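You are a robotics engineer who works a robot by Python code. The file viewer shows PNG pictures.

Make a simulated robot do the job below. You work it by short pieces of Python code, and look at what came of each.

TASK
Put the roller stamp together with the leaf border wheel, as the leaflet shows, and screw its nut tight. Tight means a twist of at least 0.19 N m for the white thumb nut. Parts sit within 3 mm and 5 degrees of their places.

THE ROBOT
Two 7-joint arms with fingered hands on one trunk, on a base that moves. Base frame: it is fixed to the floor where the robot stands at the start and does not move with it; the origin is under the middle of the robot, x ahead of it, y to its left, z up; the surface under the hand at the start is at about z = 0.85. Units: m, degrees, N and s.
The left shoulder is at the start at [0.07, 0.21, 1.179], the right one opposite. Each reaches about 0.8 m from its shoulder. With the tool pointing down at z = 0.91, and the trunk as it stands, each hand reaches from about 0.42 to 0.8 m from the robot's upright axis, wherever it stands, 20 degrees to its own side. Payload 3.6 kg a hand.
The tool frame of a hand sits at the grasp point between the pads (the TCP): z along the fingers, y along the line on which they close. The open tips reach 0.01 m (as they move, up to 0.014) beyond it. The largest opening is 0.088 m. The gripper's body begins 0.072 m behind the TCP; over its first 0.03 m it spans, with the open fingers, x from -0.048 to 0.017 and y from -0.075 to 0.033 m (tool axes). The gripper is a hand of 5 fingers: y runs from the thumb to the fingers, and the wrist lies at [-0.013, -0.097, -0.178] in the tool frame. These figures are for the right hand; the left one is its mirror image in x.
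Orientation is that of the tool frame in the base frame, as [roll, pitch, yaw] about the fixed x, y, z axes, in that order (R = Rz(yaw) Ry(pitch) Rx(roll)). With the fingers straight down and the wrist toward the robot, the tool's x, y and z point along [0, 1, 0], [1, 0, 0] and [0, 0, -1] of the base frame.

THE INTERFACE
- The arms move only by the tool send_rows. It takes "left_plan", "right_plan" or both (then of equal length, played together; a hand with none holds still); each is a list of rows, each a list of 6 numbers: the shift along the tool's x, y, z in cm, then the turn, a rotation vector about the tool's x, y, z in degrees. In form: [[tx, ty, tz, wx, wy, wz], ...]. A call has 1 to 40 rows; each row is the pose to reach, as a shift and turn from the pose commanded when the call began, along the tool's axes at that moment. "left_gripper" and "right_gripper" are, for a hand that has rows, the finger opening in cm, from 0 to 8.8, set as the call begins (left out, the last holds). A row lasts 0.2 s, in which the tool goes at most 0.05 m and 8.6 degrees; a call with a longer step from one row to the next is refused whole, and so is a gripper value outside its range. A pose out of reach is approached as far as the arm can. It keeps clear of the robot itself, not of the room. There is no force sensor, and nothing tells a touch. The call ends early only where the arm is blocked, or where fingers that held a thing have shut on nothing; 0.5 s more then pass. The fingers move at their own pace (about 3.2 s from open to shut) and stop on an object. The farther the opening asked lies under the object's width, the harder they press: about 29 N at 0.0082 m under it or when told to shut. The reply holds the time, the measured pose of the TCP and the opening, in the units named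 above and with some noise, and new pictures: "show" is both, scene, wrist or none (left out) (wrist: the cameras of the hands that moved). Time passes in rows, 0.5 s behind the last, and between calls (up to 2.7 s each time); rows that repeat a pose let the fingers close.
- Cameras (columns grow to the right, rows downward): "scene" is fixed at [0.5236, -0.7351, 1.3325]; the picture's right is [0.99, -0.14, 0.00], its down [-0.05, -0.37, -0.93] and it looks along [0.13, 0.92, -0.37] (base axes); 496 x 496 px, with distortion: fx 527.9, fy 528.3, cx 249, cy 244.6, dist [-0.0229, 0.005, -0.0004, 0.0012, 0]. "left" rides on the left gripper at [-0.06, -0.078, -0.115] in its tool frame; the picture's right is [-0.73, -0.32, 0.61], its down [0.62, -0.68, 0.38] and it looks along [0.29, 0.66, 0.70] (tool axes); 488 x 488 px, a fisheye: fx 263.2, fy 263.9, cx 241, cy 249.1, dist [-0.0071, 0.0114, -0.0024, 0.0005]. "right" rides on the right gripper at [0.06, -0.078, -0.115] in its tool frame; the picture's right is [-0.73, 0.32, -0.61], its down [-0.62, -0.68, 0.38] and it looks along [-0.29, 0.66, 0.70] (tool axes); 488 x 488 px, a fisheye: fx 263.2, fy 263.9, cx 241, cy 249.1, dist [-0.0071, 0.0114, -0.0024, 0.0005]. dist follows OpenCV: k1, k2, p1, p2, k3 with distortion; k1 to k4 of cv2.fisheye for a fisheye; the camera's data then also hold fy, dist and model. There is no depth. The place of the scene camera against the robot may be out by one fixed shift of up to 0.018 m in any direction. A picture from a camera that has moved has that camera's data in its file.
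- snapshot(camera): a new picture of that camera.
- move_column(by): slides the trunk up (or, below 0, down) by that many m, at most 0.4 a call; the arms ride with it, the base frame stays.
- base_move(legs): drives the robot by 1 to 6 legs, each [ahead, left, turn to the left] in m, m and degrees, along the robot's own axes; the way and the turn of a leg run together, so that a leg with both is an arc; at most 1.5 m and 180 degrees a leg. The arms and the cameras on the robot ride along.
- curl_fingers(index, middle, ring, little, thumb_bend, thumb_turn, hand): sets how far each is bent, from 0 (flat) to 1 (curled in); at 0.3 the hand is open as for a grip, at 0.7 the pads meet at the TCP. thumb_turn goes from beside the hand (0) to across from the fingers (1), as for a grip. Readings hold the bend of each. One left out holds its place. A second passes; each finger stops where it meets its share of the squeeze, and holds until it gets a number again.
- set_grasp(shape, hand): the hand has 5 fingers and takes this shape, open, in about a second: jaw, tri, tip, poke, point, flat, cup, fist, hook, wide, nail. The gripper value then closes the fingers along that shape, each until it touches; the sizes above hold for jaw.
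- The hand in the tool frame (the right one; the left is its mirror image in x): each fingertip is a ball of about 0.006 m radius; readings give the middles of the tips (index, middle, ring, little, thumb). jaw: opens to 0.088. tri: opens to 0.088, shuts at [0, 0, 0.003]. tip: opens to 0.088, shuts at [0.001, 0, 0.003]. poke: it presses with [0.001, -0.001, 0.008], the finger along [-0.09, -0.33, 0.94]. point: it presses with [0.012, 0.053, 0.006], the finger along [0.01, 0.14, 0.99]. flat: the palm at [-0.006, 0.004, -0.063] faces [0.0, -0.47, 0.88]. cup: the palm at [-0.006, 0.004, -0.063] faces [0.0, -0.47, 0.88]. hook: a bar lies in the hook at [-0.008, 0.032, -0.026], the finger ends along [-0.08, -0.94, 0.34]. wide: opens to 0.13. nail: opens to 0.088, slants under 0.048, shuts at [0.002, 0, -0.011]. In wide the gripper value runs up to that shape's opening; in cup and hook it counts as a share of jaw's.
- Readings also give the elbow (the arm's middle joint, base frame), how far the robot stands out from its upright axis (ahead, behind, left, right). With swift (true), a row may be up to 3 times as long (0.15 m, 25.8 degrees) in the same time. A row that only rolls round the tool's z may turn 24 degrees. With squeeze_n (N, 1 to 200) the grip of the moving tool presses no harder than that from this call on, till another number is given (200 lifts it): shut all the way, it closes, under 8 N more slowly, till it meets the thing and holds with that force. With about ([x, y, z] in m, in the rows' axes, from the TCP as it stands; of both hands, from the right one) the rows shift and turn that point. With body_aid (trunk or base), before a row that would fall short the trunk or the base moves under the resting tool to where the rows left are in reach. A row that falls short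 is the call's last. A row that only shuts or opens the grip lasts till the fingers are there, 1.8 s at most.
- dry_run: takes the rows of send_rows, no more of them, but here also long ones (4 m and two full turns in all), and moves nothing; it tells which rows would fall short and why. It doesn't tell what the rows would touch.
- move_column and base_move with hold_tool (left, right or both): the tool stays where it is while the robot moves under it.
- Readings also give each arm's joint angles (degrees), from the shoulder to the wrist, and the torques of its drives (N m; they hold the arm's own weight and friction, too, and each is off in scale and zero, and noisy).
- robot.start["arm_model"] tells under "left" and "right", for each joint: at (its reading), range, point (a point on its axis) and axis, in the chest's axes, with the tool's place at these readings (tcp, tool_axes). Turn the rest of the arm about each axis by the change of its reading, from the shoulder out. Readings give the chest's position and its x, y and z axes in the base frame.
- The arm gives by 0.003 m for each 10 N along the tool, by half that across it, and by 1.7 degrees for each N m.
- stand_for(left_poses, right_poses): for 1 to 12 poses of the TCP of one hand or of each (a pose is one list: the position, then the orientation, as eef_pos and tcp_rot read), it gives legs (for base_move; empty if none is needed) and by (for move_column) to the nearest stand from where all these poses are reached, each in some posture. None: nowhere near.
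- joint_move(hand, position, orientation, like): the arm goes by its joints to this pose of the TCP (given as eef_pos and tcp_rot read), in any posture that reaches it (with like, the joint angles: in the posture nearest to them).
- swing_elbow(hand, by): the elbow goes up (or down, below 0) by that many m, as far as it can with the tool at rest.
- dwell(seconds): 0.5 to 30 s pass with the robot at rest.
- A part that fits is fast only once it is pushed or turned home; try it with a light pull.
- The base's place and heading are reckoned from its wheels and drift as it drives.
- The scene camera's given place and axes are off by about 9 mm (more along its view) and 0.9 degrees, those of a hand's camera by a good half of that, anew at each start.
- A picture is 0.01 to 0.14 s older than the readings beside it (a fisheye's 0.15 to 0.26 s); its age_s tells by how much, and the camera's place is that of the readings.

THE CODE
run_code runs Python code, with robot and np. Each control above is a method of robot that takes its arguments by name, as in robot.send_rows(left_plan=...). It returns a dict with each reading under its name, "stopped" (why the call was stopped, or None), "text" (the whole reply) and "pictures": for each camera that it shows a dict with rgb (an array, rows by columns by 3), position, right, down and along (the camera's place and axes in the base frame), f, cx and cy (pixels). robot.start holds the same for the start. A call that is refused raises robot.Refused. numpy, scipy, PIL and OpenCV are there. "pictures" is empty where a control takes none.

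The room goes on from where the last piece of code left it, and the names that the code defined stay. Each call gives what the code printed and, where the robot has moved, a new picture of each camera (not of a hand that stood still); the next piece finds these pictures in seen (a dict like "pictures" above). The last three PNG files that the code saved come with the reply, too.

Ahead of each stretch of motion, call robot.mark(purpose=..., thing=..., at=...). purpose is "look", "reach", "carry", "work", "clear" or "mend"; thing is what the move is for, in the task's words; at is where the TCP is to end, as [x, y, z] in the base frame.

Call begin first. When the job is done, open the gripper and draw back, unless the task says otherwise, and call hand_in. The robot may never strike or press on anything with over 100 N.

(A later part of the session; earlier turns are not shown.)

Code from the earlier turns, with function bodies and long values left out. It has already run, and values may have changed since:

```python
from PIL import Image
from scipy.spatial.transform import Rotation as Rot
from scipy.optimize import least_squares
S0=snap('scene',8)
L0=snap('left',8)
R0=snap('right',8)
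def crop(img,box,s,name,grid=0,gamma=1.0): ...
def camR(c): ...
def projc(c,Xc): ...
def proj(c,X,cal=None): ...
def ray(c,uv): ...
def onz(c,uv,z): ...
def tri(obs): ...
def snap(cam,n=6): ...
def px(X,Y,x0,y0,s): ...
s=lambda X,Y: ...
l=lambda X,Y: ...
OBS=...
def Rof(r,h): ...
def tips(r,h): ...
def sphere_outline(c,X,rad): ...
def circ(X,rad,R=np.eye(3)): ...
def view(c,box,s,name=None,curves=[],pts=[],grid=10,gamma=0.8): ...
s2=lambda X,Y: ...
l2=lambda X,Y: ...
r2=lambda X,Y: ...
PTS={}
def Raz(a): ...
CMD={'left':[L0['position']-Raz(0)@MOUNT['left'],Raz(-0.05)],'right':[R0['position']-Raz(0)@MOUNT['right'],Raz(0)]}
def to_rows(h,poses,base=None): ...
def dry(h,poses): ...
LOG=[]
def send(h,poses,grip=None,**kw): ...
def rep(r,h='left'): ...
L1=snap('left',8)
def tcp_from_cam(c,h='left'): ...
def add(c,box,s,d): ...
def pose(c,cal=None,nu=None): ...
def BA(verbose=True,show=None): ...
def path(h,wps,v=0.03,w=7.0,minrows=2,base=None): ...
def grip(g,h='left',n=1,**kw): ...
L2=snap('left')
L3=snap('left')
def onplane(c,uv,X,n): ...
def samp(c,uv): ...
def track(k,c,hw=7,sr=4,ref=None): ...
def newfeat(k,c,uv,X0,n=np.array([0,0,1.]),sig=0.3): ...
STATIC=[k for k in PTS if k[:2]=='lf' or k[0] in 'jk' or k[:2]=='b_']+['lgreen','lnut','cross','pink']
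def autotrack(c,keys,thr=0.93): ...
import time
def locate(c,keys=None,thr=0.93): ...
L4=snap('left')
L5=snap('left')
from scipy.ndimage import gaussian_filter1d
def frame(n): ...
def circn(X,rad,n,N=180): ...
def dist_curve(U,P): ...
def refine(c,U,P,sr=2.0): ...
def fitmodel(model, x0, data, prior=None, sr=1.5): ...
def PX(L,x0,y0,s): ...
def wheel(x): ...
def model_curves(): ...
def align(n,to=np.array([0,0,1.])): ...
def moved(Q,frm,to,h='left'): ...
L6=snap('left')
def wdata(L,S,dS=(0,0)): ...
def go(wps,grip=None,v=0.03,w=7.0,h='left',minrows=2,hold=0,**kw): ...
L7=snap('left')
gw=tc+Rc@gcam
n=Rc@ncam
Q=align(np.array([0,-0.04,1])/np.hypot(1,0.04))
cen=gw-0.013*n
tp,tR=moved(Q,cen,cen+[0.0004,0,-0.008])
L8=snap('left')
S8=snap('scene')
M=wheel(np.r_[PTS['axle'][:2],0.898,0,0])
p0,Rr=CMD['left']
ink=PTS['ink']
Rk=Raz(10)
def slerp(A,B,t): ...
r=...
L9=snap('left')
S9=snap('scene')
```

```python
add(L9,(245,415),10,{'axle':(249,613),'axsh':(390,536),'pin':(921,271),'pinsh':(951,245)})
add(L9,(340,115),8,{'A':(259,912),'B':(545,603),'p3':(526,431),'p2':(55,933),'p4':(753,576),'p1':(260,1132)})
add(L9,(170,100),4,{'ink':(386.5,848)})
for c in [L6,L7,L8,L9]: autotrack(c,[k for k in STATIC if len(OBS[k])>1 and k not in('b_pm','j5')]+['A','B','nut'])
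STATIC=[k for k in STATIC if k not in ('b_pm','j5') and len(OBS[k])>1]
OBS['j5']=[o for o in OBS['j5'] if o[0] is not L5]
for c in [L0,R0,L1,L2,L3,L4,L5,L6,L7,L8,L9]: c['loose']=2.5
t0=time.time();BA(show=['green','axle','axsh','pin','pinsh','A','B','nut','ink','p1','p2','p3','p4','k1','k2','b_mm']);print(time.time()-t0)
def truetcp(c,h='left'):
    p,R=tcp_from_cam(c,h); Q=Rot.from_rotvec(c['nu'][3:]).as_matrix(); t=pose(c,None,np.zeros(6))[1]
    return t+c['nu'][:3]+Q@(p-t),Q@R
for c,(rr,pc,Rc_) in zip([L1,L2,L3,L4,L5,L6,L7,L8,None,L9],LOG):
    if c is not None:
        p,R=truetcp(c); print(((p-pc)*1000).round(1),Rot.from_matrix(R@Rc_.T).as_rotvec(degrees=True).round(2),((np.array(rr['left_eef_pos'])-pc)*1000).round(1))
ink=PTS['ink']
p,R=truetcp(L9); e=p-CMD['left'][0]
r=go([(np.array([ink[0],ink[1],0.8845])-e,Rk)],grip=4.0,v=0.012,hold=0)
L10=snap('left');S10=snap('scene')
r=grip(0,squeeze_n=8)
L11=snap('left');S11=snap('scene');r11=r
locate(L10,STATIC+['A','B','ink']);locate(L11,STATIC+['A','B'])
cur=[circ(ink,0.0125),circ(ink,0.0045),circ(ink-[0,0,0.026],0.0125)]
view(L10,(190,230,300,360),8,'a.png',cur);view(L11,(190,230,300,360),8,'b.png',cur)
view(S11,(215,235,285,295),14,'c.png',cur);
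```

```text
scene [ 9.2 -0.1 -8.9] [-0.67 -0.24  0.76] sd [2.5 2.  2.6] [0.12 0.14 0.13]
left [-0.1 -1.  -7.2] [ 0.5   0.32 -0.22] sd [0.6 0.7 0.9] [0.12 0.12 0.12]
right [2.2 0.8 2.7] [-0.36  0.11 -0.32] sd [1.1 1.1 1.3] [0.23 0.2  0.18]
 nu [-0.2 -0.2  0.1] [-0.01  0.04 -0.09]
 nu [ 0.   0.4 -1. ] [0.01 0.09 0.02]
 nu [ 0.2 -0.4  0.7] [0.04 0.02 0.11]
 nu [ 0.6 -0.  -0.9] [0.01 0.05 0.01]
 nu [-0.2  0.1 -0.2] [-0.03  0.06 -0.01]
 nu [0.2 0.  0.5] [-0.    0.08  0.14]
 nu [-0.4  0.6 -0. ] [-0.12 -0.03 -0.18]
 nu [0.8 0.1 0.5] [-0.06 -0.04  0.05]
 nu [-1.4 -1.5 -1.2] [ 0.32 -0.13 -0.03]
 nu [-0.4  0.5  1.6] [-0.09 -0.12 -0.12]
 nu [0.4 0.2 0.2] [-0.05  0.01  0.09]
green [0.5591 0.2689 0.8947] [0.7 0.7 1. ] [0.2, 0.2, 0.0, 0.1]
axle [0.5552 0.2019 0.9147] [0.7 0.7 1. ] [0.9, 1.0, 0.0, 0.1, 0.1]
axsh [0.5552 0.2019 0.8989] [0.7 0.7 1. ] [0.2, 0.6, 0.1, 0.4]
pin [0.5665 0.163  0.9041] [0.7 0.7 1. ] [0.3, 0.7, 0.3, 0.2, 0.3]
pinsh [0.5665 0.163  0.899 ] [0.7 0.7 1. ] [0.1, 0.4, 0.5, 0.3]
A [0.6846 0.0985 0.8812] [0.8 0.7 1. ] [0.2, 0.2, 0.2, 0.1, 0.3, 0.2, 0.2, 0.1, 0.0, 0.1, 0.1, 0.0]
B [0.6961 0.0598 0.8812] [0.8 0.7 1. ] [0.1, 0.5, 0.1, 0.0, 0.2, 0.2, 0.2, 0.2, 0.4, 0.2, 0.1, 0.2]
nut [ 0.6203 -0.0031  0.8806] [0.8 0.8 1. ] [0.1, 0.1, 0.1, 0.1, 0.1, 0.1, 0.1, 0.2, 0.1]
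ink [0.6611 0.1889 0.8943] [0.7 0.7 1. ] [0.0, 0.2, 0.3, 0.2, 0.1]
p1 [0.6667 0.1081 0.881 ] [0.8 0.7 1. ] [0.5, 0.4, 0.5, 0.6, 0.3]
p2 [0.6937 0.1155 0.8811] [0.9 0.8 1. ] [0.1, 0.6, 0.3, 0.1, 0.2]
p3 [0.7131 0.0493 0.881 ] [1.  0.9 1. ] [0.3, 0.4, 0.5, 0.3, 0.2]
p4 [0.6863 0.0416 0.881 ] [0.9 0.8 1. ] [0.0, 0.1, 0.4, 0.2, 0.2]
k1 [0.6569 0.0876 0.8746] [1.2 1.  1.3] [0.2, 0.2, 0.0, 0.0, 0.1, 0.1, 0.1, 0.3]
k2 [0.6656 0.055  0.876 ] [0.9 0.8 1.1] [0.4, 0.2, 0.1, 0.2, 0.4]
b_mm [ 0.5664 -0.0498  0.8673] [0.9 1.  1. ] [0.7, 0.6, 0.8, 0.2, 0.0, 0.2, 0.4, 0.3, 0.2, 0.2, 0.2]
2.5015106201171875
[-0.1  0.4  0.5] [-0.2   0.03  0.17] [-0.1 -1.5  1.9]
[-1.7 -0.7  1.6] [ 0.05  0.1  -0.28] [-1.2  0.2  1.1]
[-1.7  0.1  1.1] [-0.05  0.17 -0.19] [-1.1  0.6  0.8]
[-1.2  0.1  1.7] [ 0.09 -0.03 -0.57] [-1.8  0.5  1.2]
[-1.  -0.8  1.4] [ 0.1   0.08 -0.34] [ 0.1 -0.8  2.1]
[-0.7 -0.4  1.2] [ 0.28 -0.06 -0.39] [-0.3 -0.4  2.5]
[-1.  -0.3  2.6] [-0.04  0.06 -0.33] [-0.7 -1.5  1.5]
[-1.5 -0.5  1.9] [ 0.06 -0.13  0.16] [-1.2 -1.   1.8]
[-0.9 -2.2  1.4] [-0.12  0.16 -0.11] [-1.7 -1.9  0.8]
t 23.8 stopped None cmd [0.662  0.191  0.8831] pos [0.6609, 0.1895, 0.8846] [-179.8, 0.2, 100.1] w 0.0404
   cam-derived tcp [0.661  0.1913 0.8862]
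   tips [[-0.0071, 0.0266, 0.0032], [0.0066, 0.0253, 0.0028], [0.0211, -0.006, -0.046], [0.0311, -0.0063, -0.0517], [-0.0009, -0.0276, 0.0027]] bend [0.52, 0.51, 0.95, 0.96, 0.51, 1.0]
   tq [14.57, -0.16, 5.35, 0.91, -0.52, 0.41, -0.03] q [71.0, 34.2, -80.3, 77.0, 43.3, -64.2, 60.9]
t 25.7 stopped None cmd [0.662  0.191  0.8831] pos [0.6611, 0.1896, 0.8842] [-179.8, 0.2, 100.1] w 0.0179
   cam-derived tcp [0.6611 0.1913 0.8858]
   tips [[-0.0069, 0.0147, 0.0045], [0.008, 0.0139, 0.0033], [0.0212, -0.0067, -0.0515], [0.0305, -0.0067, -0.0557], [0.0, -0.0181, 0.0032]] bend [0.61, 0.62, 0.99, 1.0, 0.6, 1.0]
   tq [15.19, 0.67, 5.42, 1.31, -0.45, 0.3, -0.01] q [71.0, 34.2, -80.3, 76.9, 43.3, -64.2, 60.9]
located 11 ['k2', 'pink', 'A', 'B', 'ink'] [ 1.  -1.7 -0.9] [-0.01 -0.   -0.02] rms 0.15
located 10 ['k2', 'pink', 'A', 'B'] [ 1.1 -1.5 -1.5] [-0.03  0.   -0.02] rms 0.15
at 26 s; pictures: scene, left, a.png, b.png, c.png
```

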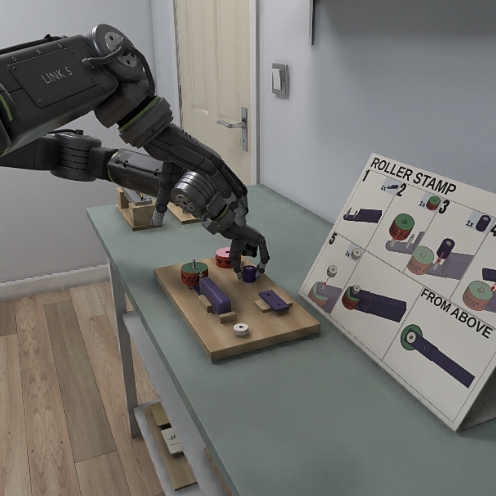

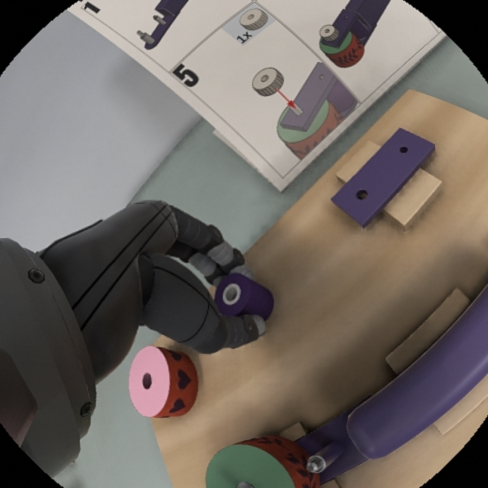

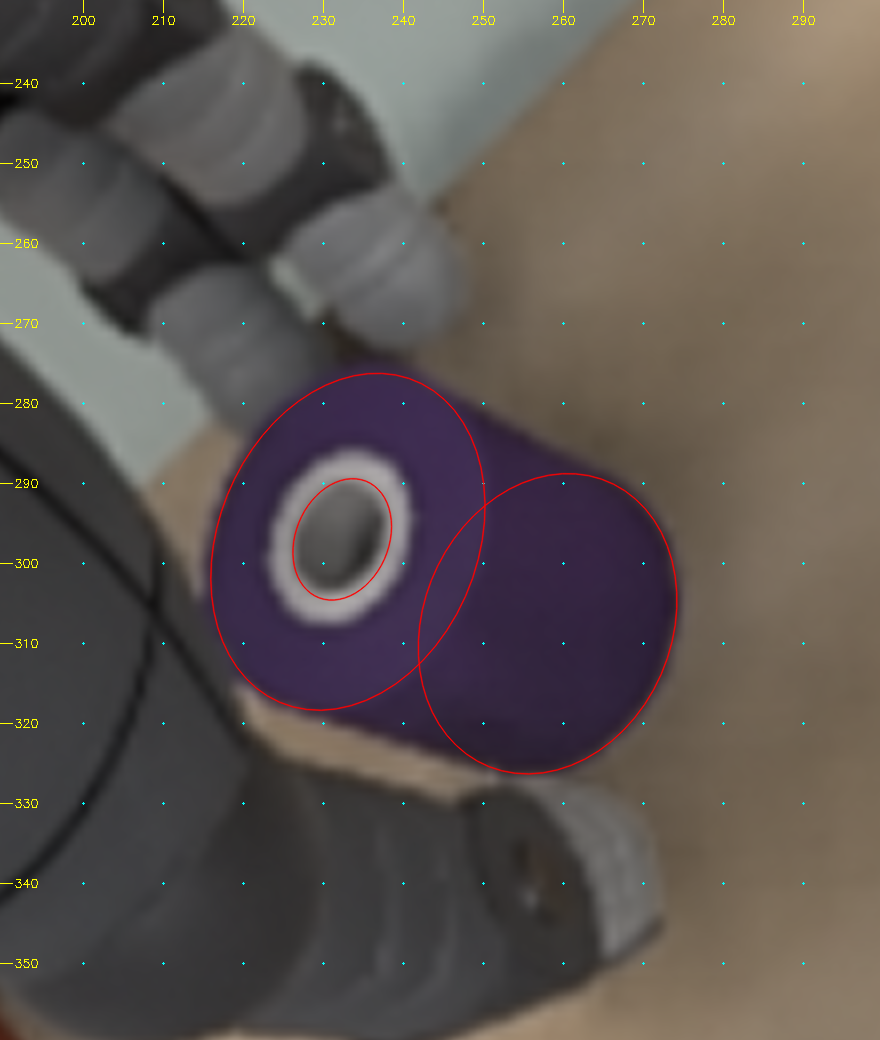

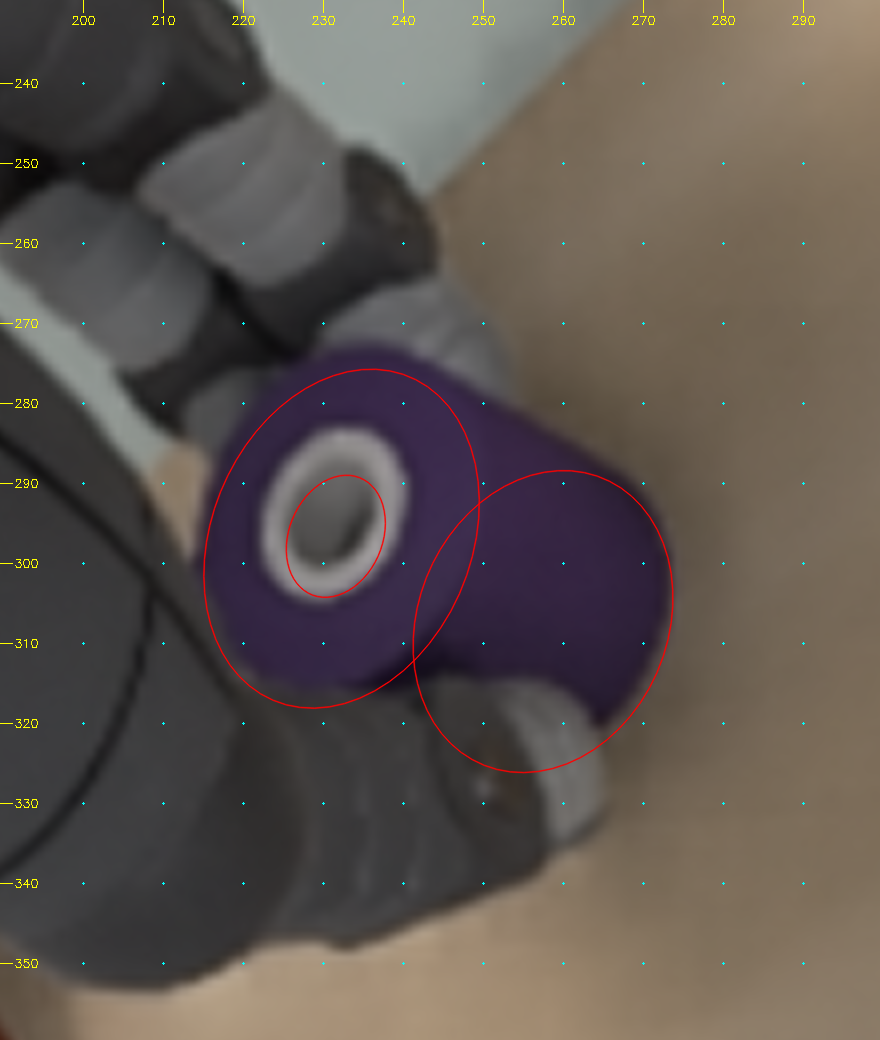

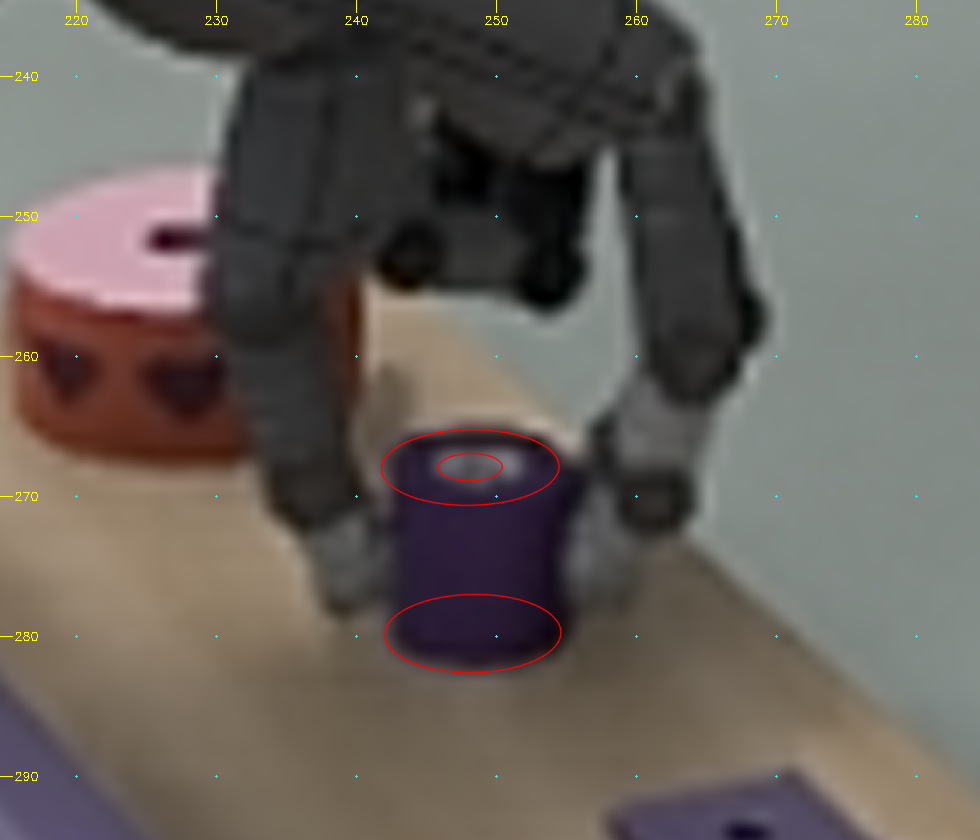

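```python
def roller(x):
    n=np.array([x[3],x[4],1]);n/=np.linalg.norm(n)
    return {'top':circn(x[:3],0.013,n),'ring':circn(x[:3],0.0066,n),'bot':circn(x[:3]-HI*n,0.0127,n),'bh':circn(x[:3]-HI*n,0.0045,n)}
HI=0.026
iw=onz(L11,px(335,514,190,230,8),ink[2]);print(iw)
Rc,tc=pose(L11); icam=Rc.T@(iw-tc); ncam=Rc.T@np.array([0.02,0,1.])
pin=PTS['pin']
tp,tR=moved(np.eye(3),iw,np.r_[pin[0]+0.001,pin[1]-0.001,pin[2]+HI+0.003])
robot.mark(purpose='carry',thing='ink roller',at=[tp[0],tp[1],0.887])
p0=CMD['left'][0]
r=go([(p0+[-0.004,-0.001,0.02],tR),(0.4*p0+0.6*tp+[0,0,0.021],tR),(tp,tR)],v=0.02,hold=1)
L12=snap('left');S12=snap('scene')
locate(L12,STATIC+['A','B','nut'])
Rc,tc=pose(L12); iw=tc+Rc@icam; n=Rc@ncam; print(iw,n,pin)
M=roller(np.r_[iw,n[:2]/n[2]])
view(L12,(200,250,330,360),8,'a.png',list(M.values())+model_curves(),gamma=0.6)
view(L12,(200,250,330,360),8,'c.png',gamma=0.6)
view(S12,(170,235,235,295),14,'b.png',list(M.values())+model_curves(),gamma=0.6);
```

```text
[0.6626 0.1885 0.8943]
t 28.6 stopped None cmd [0.5669 0.1646 0.9219] pos [0.5653, 0.1628, 0.9241] [-179.9, 0.2, 100.1] w 0.0173
   cam-derived tcp [0.5659 0.1644 0.925 ]
   tips [[-0.0081, 0.0148, 0.0042], [0.0057, 0.0146, 0.0042], [0.021, -0.0038, -0.0546], [0.0305, -0.004, -0.0589], [0.0, -0.0181, 0.0032]] bend [0.62, 0.63, 1.0, 1.0, 0.6, 1.0]
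   tq [13.52, -0.6, 5.63, 0.45, -0.5, 0.26, 0.03] q [83.5, 44.0, -95.5, 106.2, 45.7, -73.0, 81.5]
located 17 ['junc', 'k1', 'k2', 'lnut', 'cross', 'A', 'B', 'nut'] [ 0.8 -0.2 -0.9] [ 0.04 -0.12 -0.08] rms 0.19
[0.5675 0.1628 0.9343] [0.0175 0.0002 1.    ] [0.5665 0.163  0.9041]
at 29 s; pictures: scene, left, a.png, c.png, b.png
```

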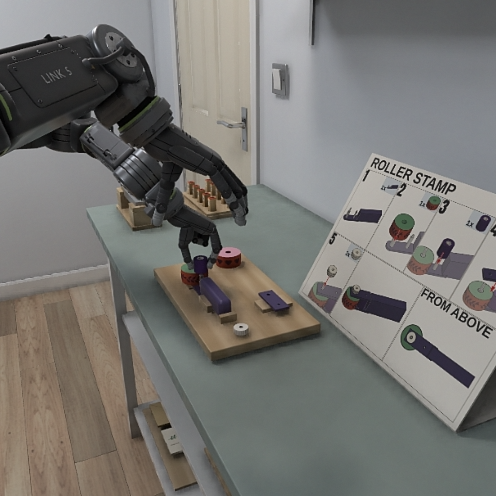

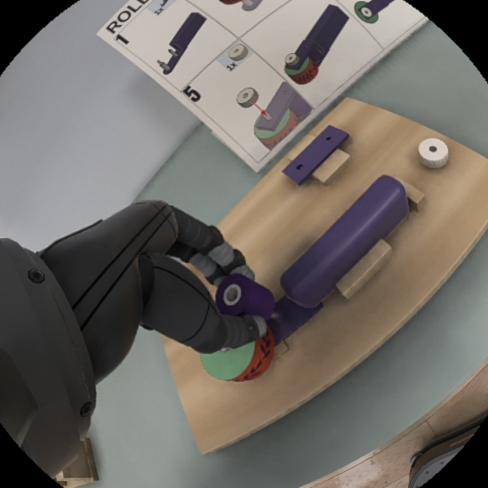

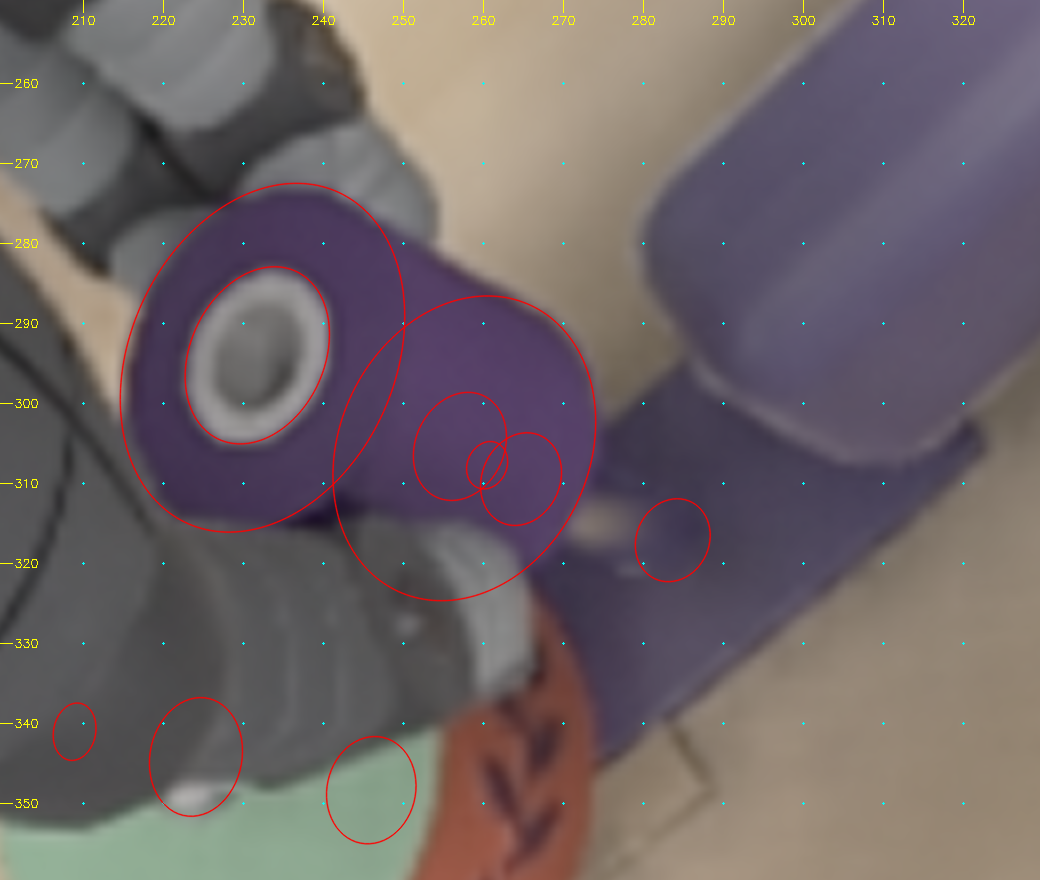

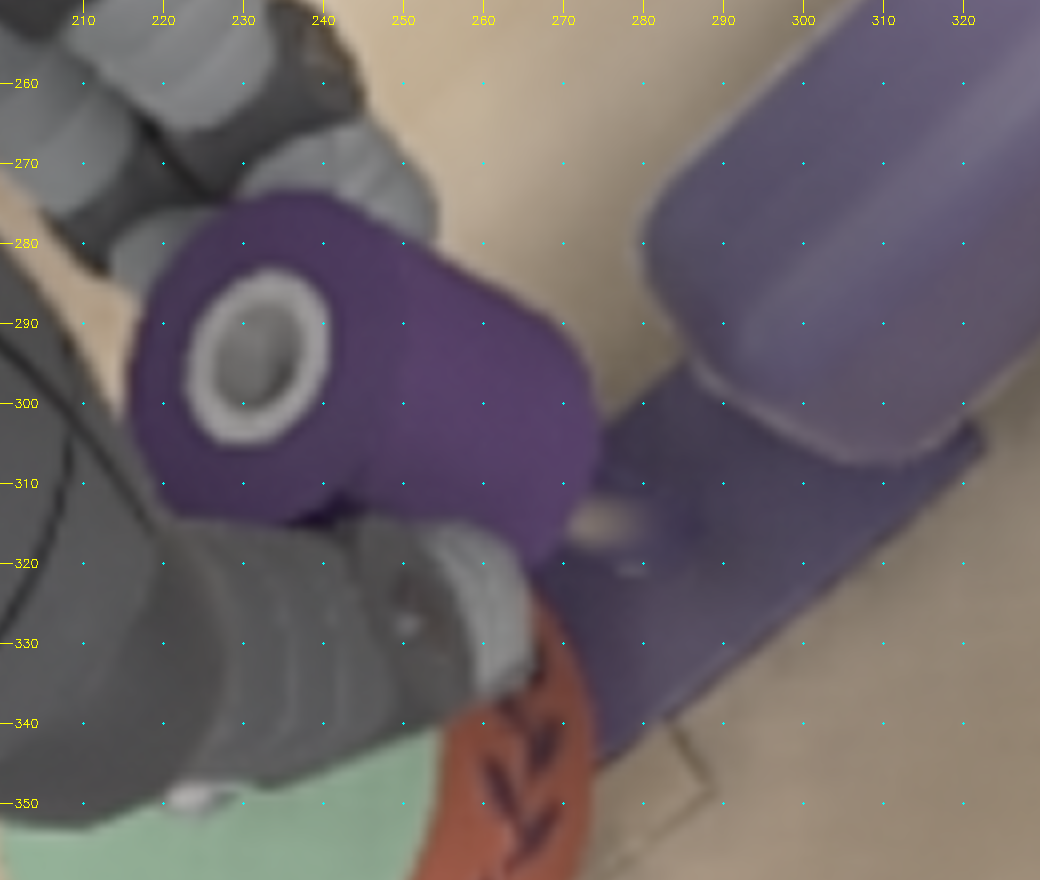

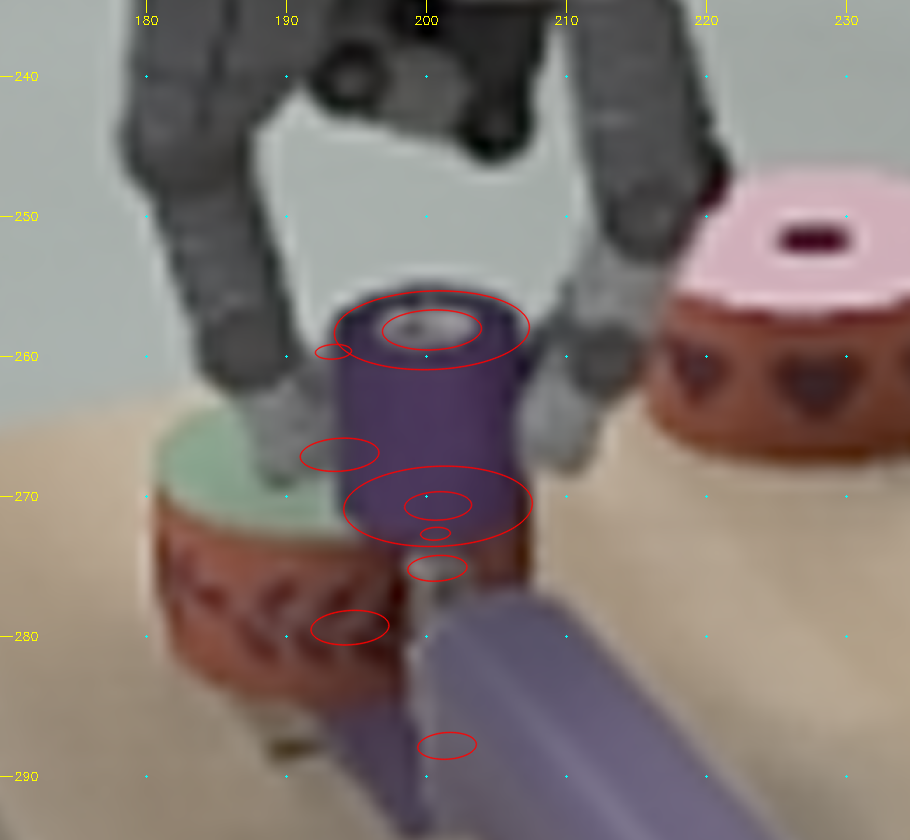

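```python
from scipy.spatial import ConvexHull
def pcurve(c,M,k):
    P=proj(c,M[k])
    if k.startswith('hull'):
        v=ConvexHull(P).vertices; P=P[np.r_[v,v[0]]]
    return P
def refine(c,U,P,sr=2.0):
    out=[];A=P[:-1];D=P[1:]-A;LL=(D**2).sum(1)+1e-12
    for u in np.atleast_2d(U):
        W=u-A;t=np.clip((W*D).sum(1)/LL,0,1);i=np.linalg.norm(W-t[:,None]*D,axis=1).argmin(); d=D[i]; nn=np.array([-d[1],d[0]])/np.linalg.norm(d)
        t=np.arange(-sr-1.5,sr+1.51,0.1); V=samp(c,u+np.outer(t,nn)); G=np.linalg.norm(gaussian_filter1d(V,5,axis=0,order=1),axis=1); G[abs(t)>sr]=0
        out.append(u+t[G.argmax()]*nn)
    return np.array(out)
def fitmodel(model,x0,data,prior=None,sr=1.2,quiet=False):
    def res(x):
        M=model(x); o=[dist_curve(U,pcurve(c,M,k))/0.3 for c,k,U in data]
        if prior: o.append(prior(x))
        return np.concatenate(o)
    sol=least_squares(res,x0,x_scale=1e-3,loss='soft_l1')
    if sr:
        M=model(sol.x); data=[(c,k,refine(c,U,pcurve(c,M,k),sr)) for c,k,U in data]
        sol=least_squares(res,sol.x,x_scale=1e-3,loss='soft_l1')
    if not quiet: print('fit',sol.x,'sd',np.sqrt(np.diag(np.linalg.pinv(sol.jac.T@sol.jac))),'rms px',(0.3*np.sqrt(np.mean(sol.fun**2))).round(2))
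    return sol.x
def roller(x,d=None):
    d=RD if d is None else d
    n=np.array([x[3],x[4],1]);n/=np.linalg.norm(n)
    M={'top':circn(x[:3]-d[2]*n,d[0],n,90),'ring':circn(x[:3],d[1],n,90),'bot':circn(x[:3]-d[3]*n,d[0],n,90),'bh':circn(x[:3]-0.026*n,0.0045,n,90)}
    M['hull']=np.r_[M['top'],M['bot']]; return M
def around(c,X,step=8): return proj(c,X)[:-1:step]
RD=np.array([0.0127,0.0064,0.0005,0.0255])
M=roller(np.r_[ink,0,0])
d10=[(L10,'ring',around(L10,M['ring'],5)),(L10,'hull',PX([(207,560),(215,500),(440,378),(520,420),(600,462),(650,505),(676,570),(670,660),(630,730),(570,768),(450,760),(380,740),(300,715),(255,695)],190,230,8)),
(L9,'ring',around(L9,M['ring'],5)),(L9,'hull',pcurve(L9,M,'hull')[::5]),(S0,'hull',pcurve(S0,M,'hull')[::5])]
x=fitmodel(lambda x:roller(np.r_[x[:3],0,0],x[3:]),np.r_[ink,RD],d10); RD=x[3:]
M=roller(np.r_[iw,0.02,0])
hullpts=PX([(128,400),(140,320),(215,218),(250,196),(300,189),(360,205),(410,236),(460,265),(520,297),(570,340),(595,400),(592,470),(575,508),(545,550)],200,250,8)
ringpts=around(L12,M['ring'],5)
d12=[(L12,'ring',ringpts),(L12,'hull',hullpts)]
ds=[(S12,'hull',PX([(337,340),(337,400),(337,450),(339,500),(518,400),(518,440),(519,480),(360,300),(400,284),(440,282),(490,292),(365,530)],170,235,14))]
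pri=lambda x:np.array([(x[2]-iw[2])/0.0003])
xa=fitmodel(roller,np.r_[iw,0.02,0],d12,pri);print('hand only bottom',roller(xa)['bh'][:-1].mean(0))
xb=fitmodel(roller,np.r_[iw,0.02,0],d12+ds,pri);print('both bottom',roller(xb)['bh'][:-1].mean(0))
xc=fitmodel(roller,xa,ds,lambda x:np.array([(x[1]-xa[1])/0.0002,(x[4]-xa[4])/0.01]));print('scene bottom',roller(xc)['bh'][:-1].mean(0))
print(pin)
```

```text
fit [0.6612 0.189  0.8945 0.0129 0.0063 0.0002 0.0259] sd [0.0001 0.0001 0.0002 0.0001 0.     0.0002 0.0002] rms px 0.29
fit [ 0.5672  0.1626  0.9344  0.0132 -0.0091] sd [0.0002 0.0002 0.0003 0.008  0.0064] rms px 0.24
hand only bottom [0.5668 0.1629 0.9084]
fit [ 0.5668  0.1623  0.9349  0.0139 -0.0138] sd [0.0002 0.0002 0.0003 0.0074 0.0063] rms px 0.3
both bottom [0.5665 0.1627 0.9089]
fit [ 0.5663  0.1626  0.9352 -0.0075 -0.0104] sd [0.0006 0.0002 0.0004 0.0308 0.0101] rms px 0.36
scene bottom [0.5665 0.1629 0.9092]
[0.5665 0.163  0.9041]
at 29 s; pictures: none, as the robot has not moved
```

```python
def incam(c,x):
    Rc,tc=pose(c); n=np.array([x[3],x[4],1.]); return Rc.T@(x[:3]-tc),Rc.T@n
def inworld(c,h):
    Rc,tc=pose(c); n=Rc@h[1]; return np.r_[tc+Rc@h[0],n[:2]/n[2]]
H=incam(L12,xa)
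p0,Rr=CMD['left']
r=go([(p0+[0,0.0002,-0.008],Rr)],v=0.005,hold=1)
def look_roller(tag=''):
    global L,S
    L=snap('left');S=snap('scene');locate(L,STATIC+['A','B','nut'])
    x0=inworld(L,H); M=roller(x0)
    xa=fitmodel(roller,x0,[(L,'ring',ringpts),(L,'hull',hullpts)],lambda x:np.array([(x[2]-x0[2])/0.0003]))
    print('pred',x0,'bottom',roller(xa)['bh'][:-1].mean(0),'pin',PTS['pin']); p,R=truetcp(L); print('err',(p-CMD['left'][0])*1000)
    cur=[M[k] for k in ['top','ring','bot','bh']]+model_curves()
    view(L,(200,250,330,360),8,'a.png',cur,gamma=0.6)
    view(S,(170,235,235,295),14,'b.png',cur,gamma=0.6);return xa
xa=look_roller()
```

```text
t 29.5 stopped None cmd [0.5669 0.1648 0.9139] pos [0.5666, 0.1638, 0.9152] [-179.8, 0.2, 100.1] w 0.0173
   cam-derived tcp [0.5663 0.164  0.9153]
   tips [[-0.0081, 0.0148, 0.0042], [0.0066, 0.014, 0.003], [0.021, -0.0038, -0.0546], [0.0305, -0.004, -0.0589], [0.0, -0.0181, 0.0032]] bend [0.62, 0.63, 1.0, 1.0, 0.6, 1.0]
   tq [12.43, -0.58, 5.73, 0.23, -0.6, 0.24, -0.01] q [82.5, 43.9, -95.9, 105.9, 44.6, -72.4, 81.9]
located 15 ['junc', 'k1', 'k2', 'cross', 'A', 'B', 'nut'] [-0.4 -0.2  0.3] [ 0.01 -0.28 -0.18] rms 0.17
fit [ 0.5663  0.1622  0.9261  0.0145 -0.0046] sd [0.0002 0.0002 0.0003 0.0075 0.0065] rms px 0.25
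pred [ 0.5664  0.1623  0.926   0.013  -0.0097] bottom [0.5659 0.1623 0.9001] pin [0.5665 0.163  0.9041]
err [-0.8589 -1.3761  1.5505]
at 30 s; pictures: scene, left, a.png, b.png
```

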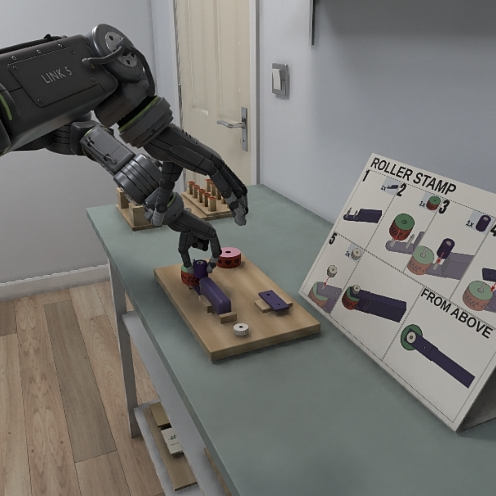

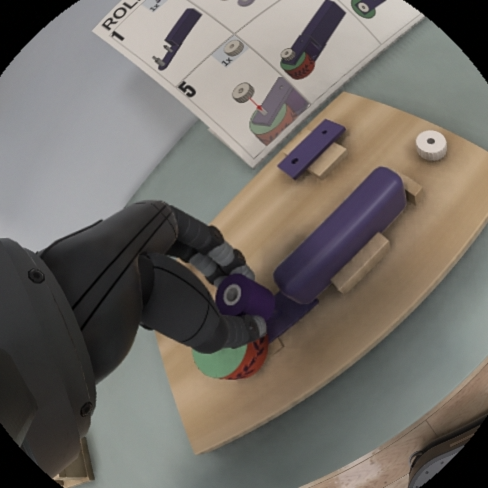

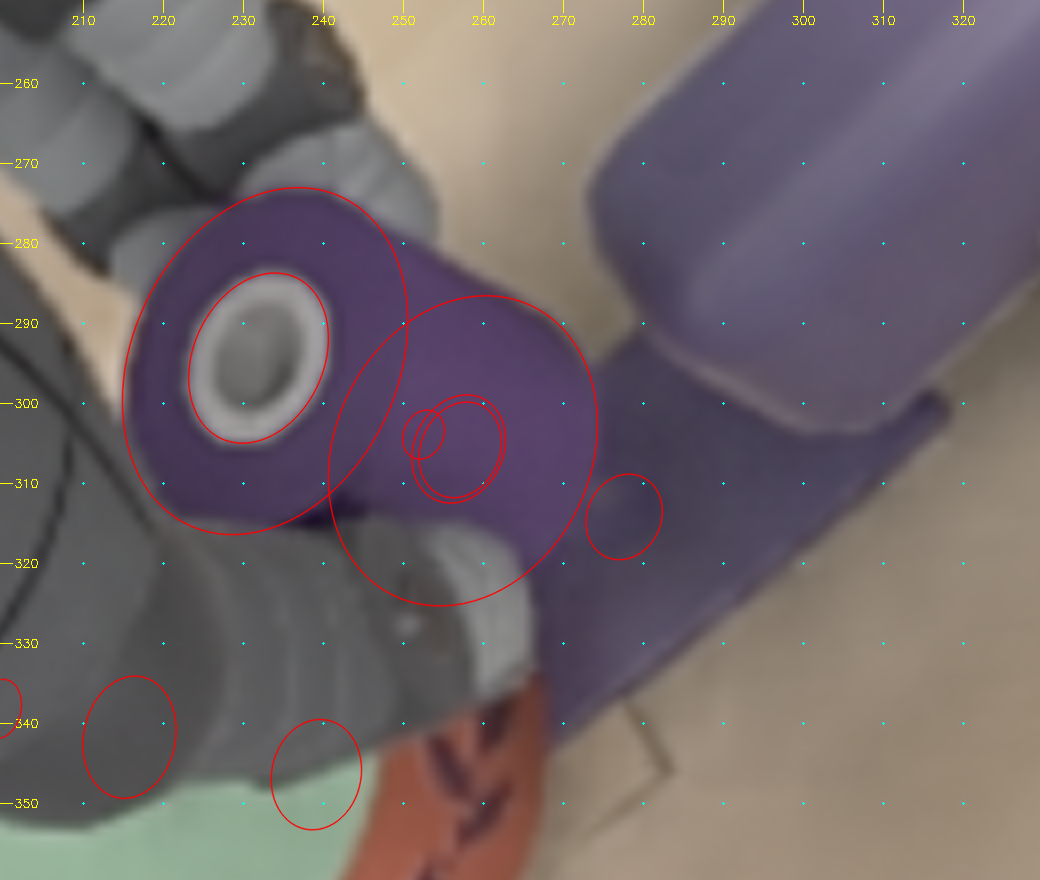

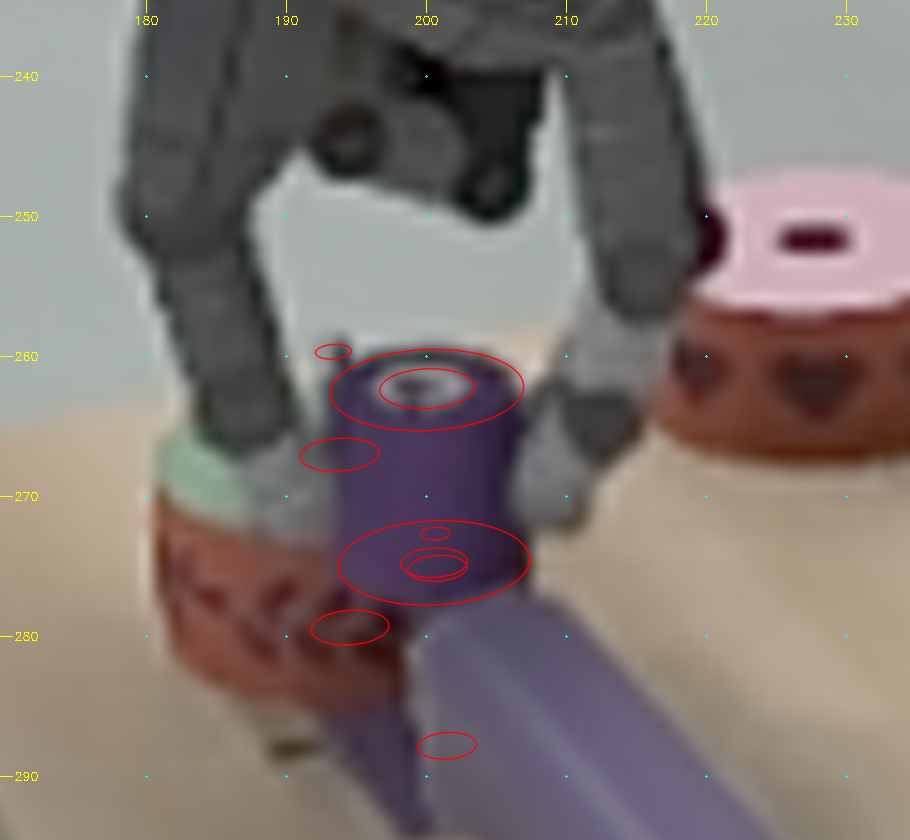

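```python
p0,Rr=CMD['left']
r=send('left',[(p0+[0.0006,0.0008,dz],Rr) for dz in [-0.0003,-0.0015,-0.0035,-0.0055,-0.006]])
xa=look_roller()
```

```text
t 30.7 stopped None cmd [0.5675 0.1656 0.9079] pos [0.5648, 0.1647, 0.9122] [180.0, 0.4, 100.1] w 0.0187
   cam-derived tcp [0.5657 0.1658 0.9137]
   tips [[-0.0085, 0.0141, 0.0029], [0.0081, 0.0132, 0.003], [0.021, -0.0038, -0.0546], [0.0305, -0.004, -0.0589], [-0.0002, -0.0176, 0.0012]] bend [0.62, 0.64, 1.0, 1.0, 0.6, 1.0]
   tq [9.58, 0.64, 3.23, -0.27, -0.15, 0.0, -0.12] q [82.0, 44.0, -95.9, 105.6, 44.1, -71.9, 82.0]
located 14 ['junc', 'k2', 'cross', 'A', 'B', 'nut'] [-0.1 -1.2 -0.6] [ 0.02 -0.01 -0.15] rms 0.16
fit [ 0.5665  0.1634  0.9237 -0.0072  0.0017] sd [0.0002 0.0002 0.0003 0.0078 0.0068] rms px 0.2
pred [ 0.5664  0.1628  0.9234  0.0115 -0.008 ] bottom [0.5667 0.1634 0.8977] pin [0.5665 0.163  0.9041]
err [-1.4876 -1.6309  4.9625]
at 31 s; pictures: scene, a.png, b.png
```

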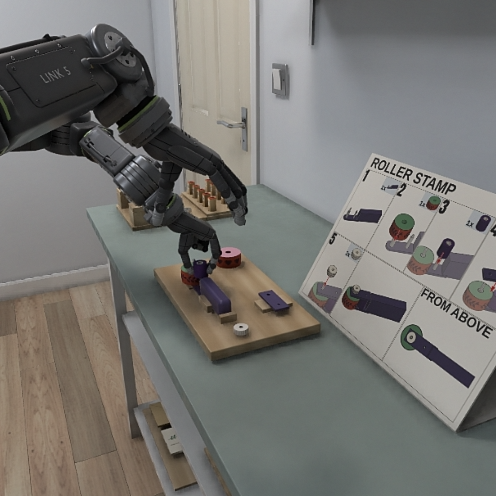

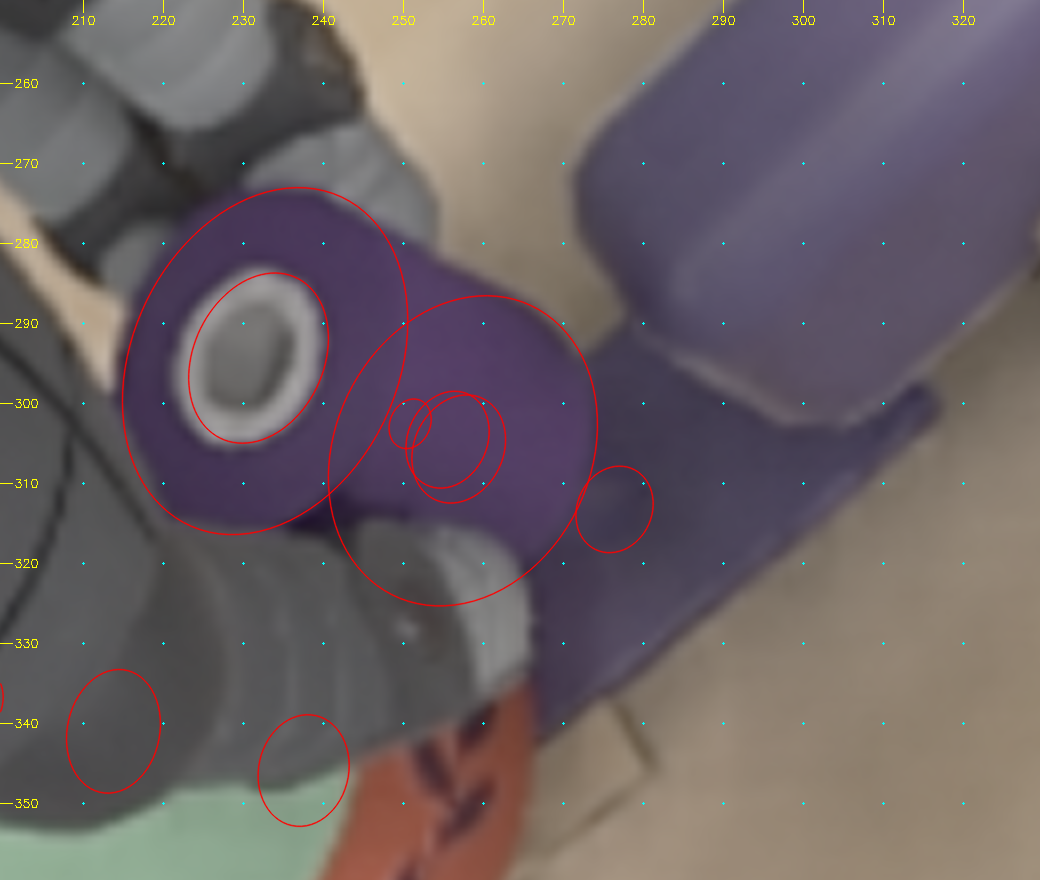

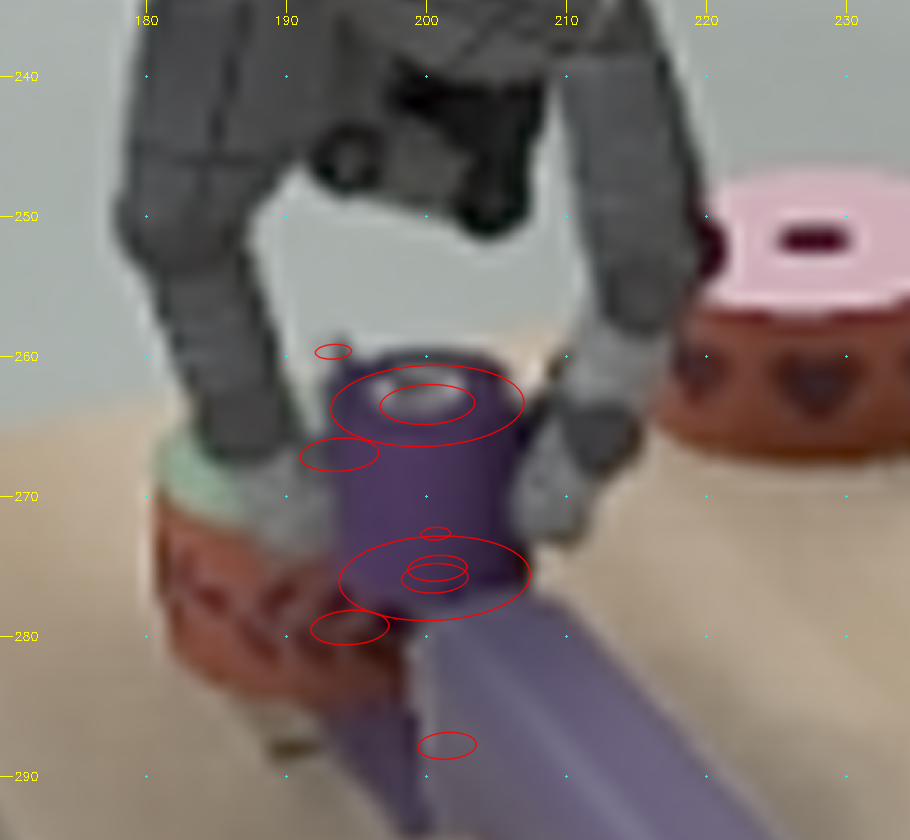

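```python
print(r['text'][:300])
L13,S13=L,S
S13=snap('scene',16)
ds=[(S13,'hull',PX([(331,400),(333,440),(335,480),(336,520),(338,555),(514,450),(514,480),(516,510),(400,351),(440,349),(480,356)],170,235,14))]
xb=fitmodel(roller,xa,[(L13,'ring',ringpts),(L13,'hull',hullpts)]+ds);print('both bottom',roller(xb)['bh'][:-1].mean(0))
for z in [0.9240,0.9245,0.925,0.9255]:
    x_=fitmodel(roller,xa,[(L13,'ring',ringpts),(L13,'hull',hullpts)],lambda x:np.array([(x[2]-z)/0.00003]),quiet=True);print(x_,roller(x_)['bh'][:-1].mean(0))
M=roller(xb);cur=[M[k] for k in ['top','ring','bot','bh']]
a=view(S11,(186,255,214,290),20,None,model_curves(),grid=2,gamma=0.6);b=view(S13,(186,255,214,290),20,None,cur,grid=2,gamma=0.6)
Image.fromarray(np.hstack([a,b])).save('a.png')
a=view(L10,(300,440,340,480),15,None,model_curves(),grid=5,gamma=0.6);b=view(L11,(300,440,340,480),15,None,model_curves(),grid=5,gamma=0.6)
Image.fromarray(np.hstack([a,b])).save('b.png')
```

```text
time: 30.7
left_eef_pos: [0.5648, 0.1647, 0.9122]
left_tcp_rot: [180.0, 0.4, 100.1]
left_width: 0.0187
left_shape: tri
left_bend: [0.62, 0.64, 1.0, 1.0, 0.6, 1.0]
left_fingertips: [[-0.0085, 0.0141, 0.0029], [0.0081, 0.0132, 0.003], [0.021, -0.0038, -0.0546], [0.0305, -0.004, -0.0589], [-0.0002, -0.
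fit [ 0.5654  0.1623  0.9254 -0.0077 -0.0136] sd [0.0002 0.0002 0.0003 0.009  0.0069] rms px 0.35
both bottom [0.5656 0.1626 0.8994]
[ 0.5663  0.1632  0.924  -0.0076 -0.001 ] [0.5665 0.1632 0.898 ]
[ 0.566   0.1629  0.9245 -0.0087 -0.0051] [0.5662 0.163  0.8985]
[ 0.5657  0.1625  0.925  -0.0102 -0.0091] [0.5659 0.1628 0.899 ]
[ 0.5653  0.1622  0.9255 -0.0112 -0.0129] [0.5656 0.1626 0.8995]
at 31 s; pictures: a.png, b.png
```

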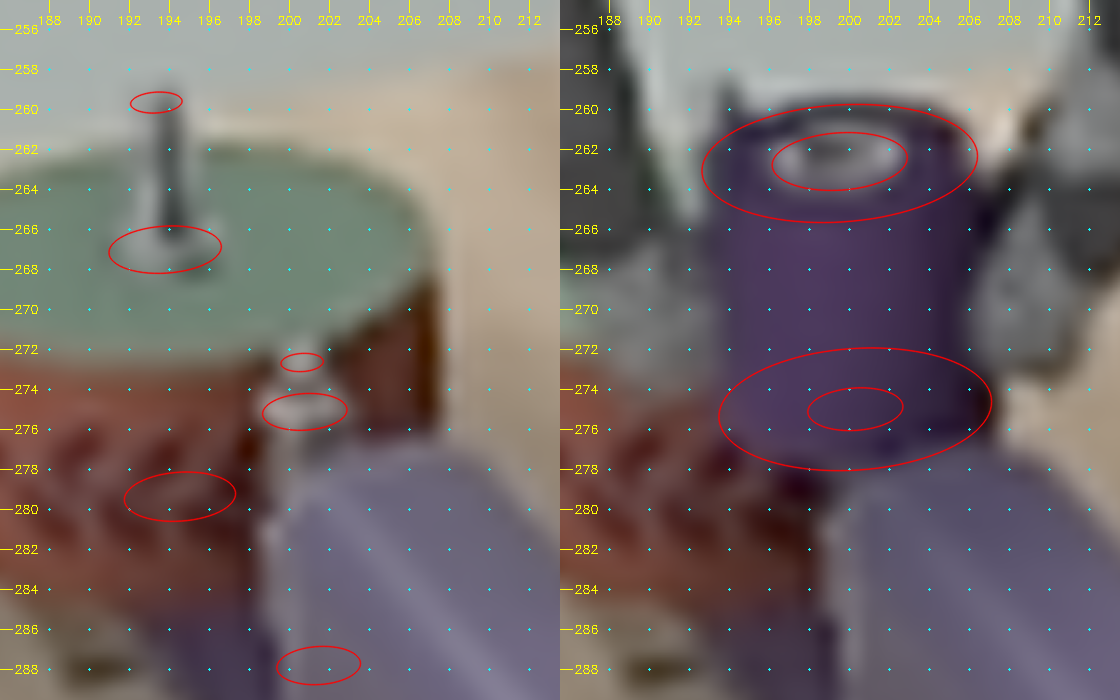

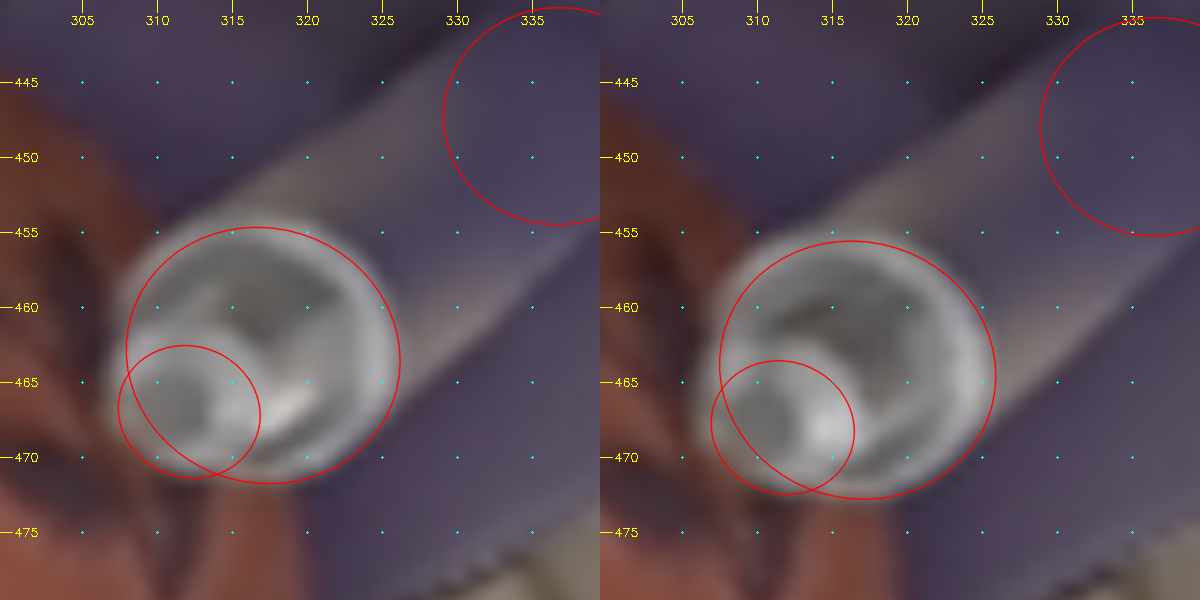

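```python
p0,Rr=CMD['left']
r=send('left',[(p0+np.array(d)/1000,Rr) for d in [(0.5,0.3,1.8),(1.0,0.5,1.8),(1.0,0.5,1.4)]])
xa=look_roller()
```

```text
t 31.7 stopped None cmd [0.5685 0.1661 0.9093] pos [0.5672, 0.1653, 0.9118] [-179.8, 0.2, 100.1] w 0.0188
   cam-derived tcp [0.5668 0.1668 0.9107]
   tips [[-0.0079, 0.0149, 0.0028], [0.0081, 0.0132, 0.003], [0.021, -0.0038, -0.0546], [0.0305, -0.004, -0.0589], [-0.0002, -0.0176, 0.0012]] bend [0.62, 0.63, 1.0, 1.0, 0.6, 1.0]
   tq [13.35, -0.52, 6.12, -0.03, -0.7, 0.27, -0.04] q [81.9, 43.8, -95.9, 105.1, 44.2, -71.8, 81.8]
located 15 ['junc', 'k1', 'k2', 'cross', 'A', 'B', 'nut'] [ 0.8 -1.4 -0.6] [-0.03 -0.06 -0.05] rms 0.18
fit [ 0.5687  0.1637  0.9206  0.0112 -0.0037] sd [0.0002 0.0002 0.0003 0.0072 0.0066] rms px 0.18
pred [ 0.568   0.1637  0.9203  0.0144 -0.0087] bottom [0.5684 0.1638 0.8946] pin [0.5665 0.163  0.9041]
err [-0.8948 -1.2234  0.4415]
at 32 s; pictures: scene, a.png, b.png
```

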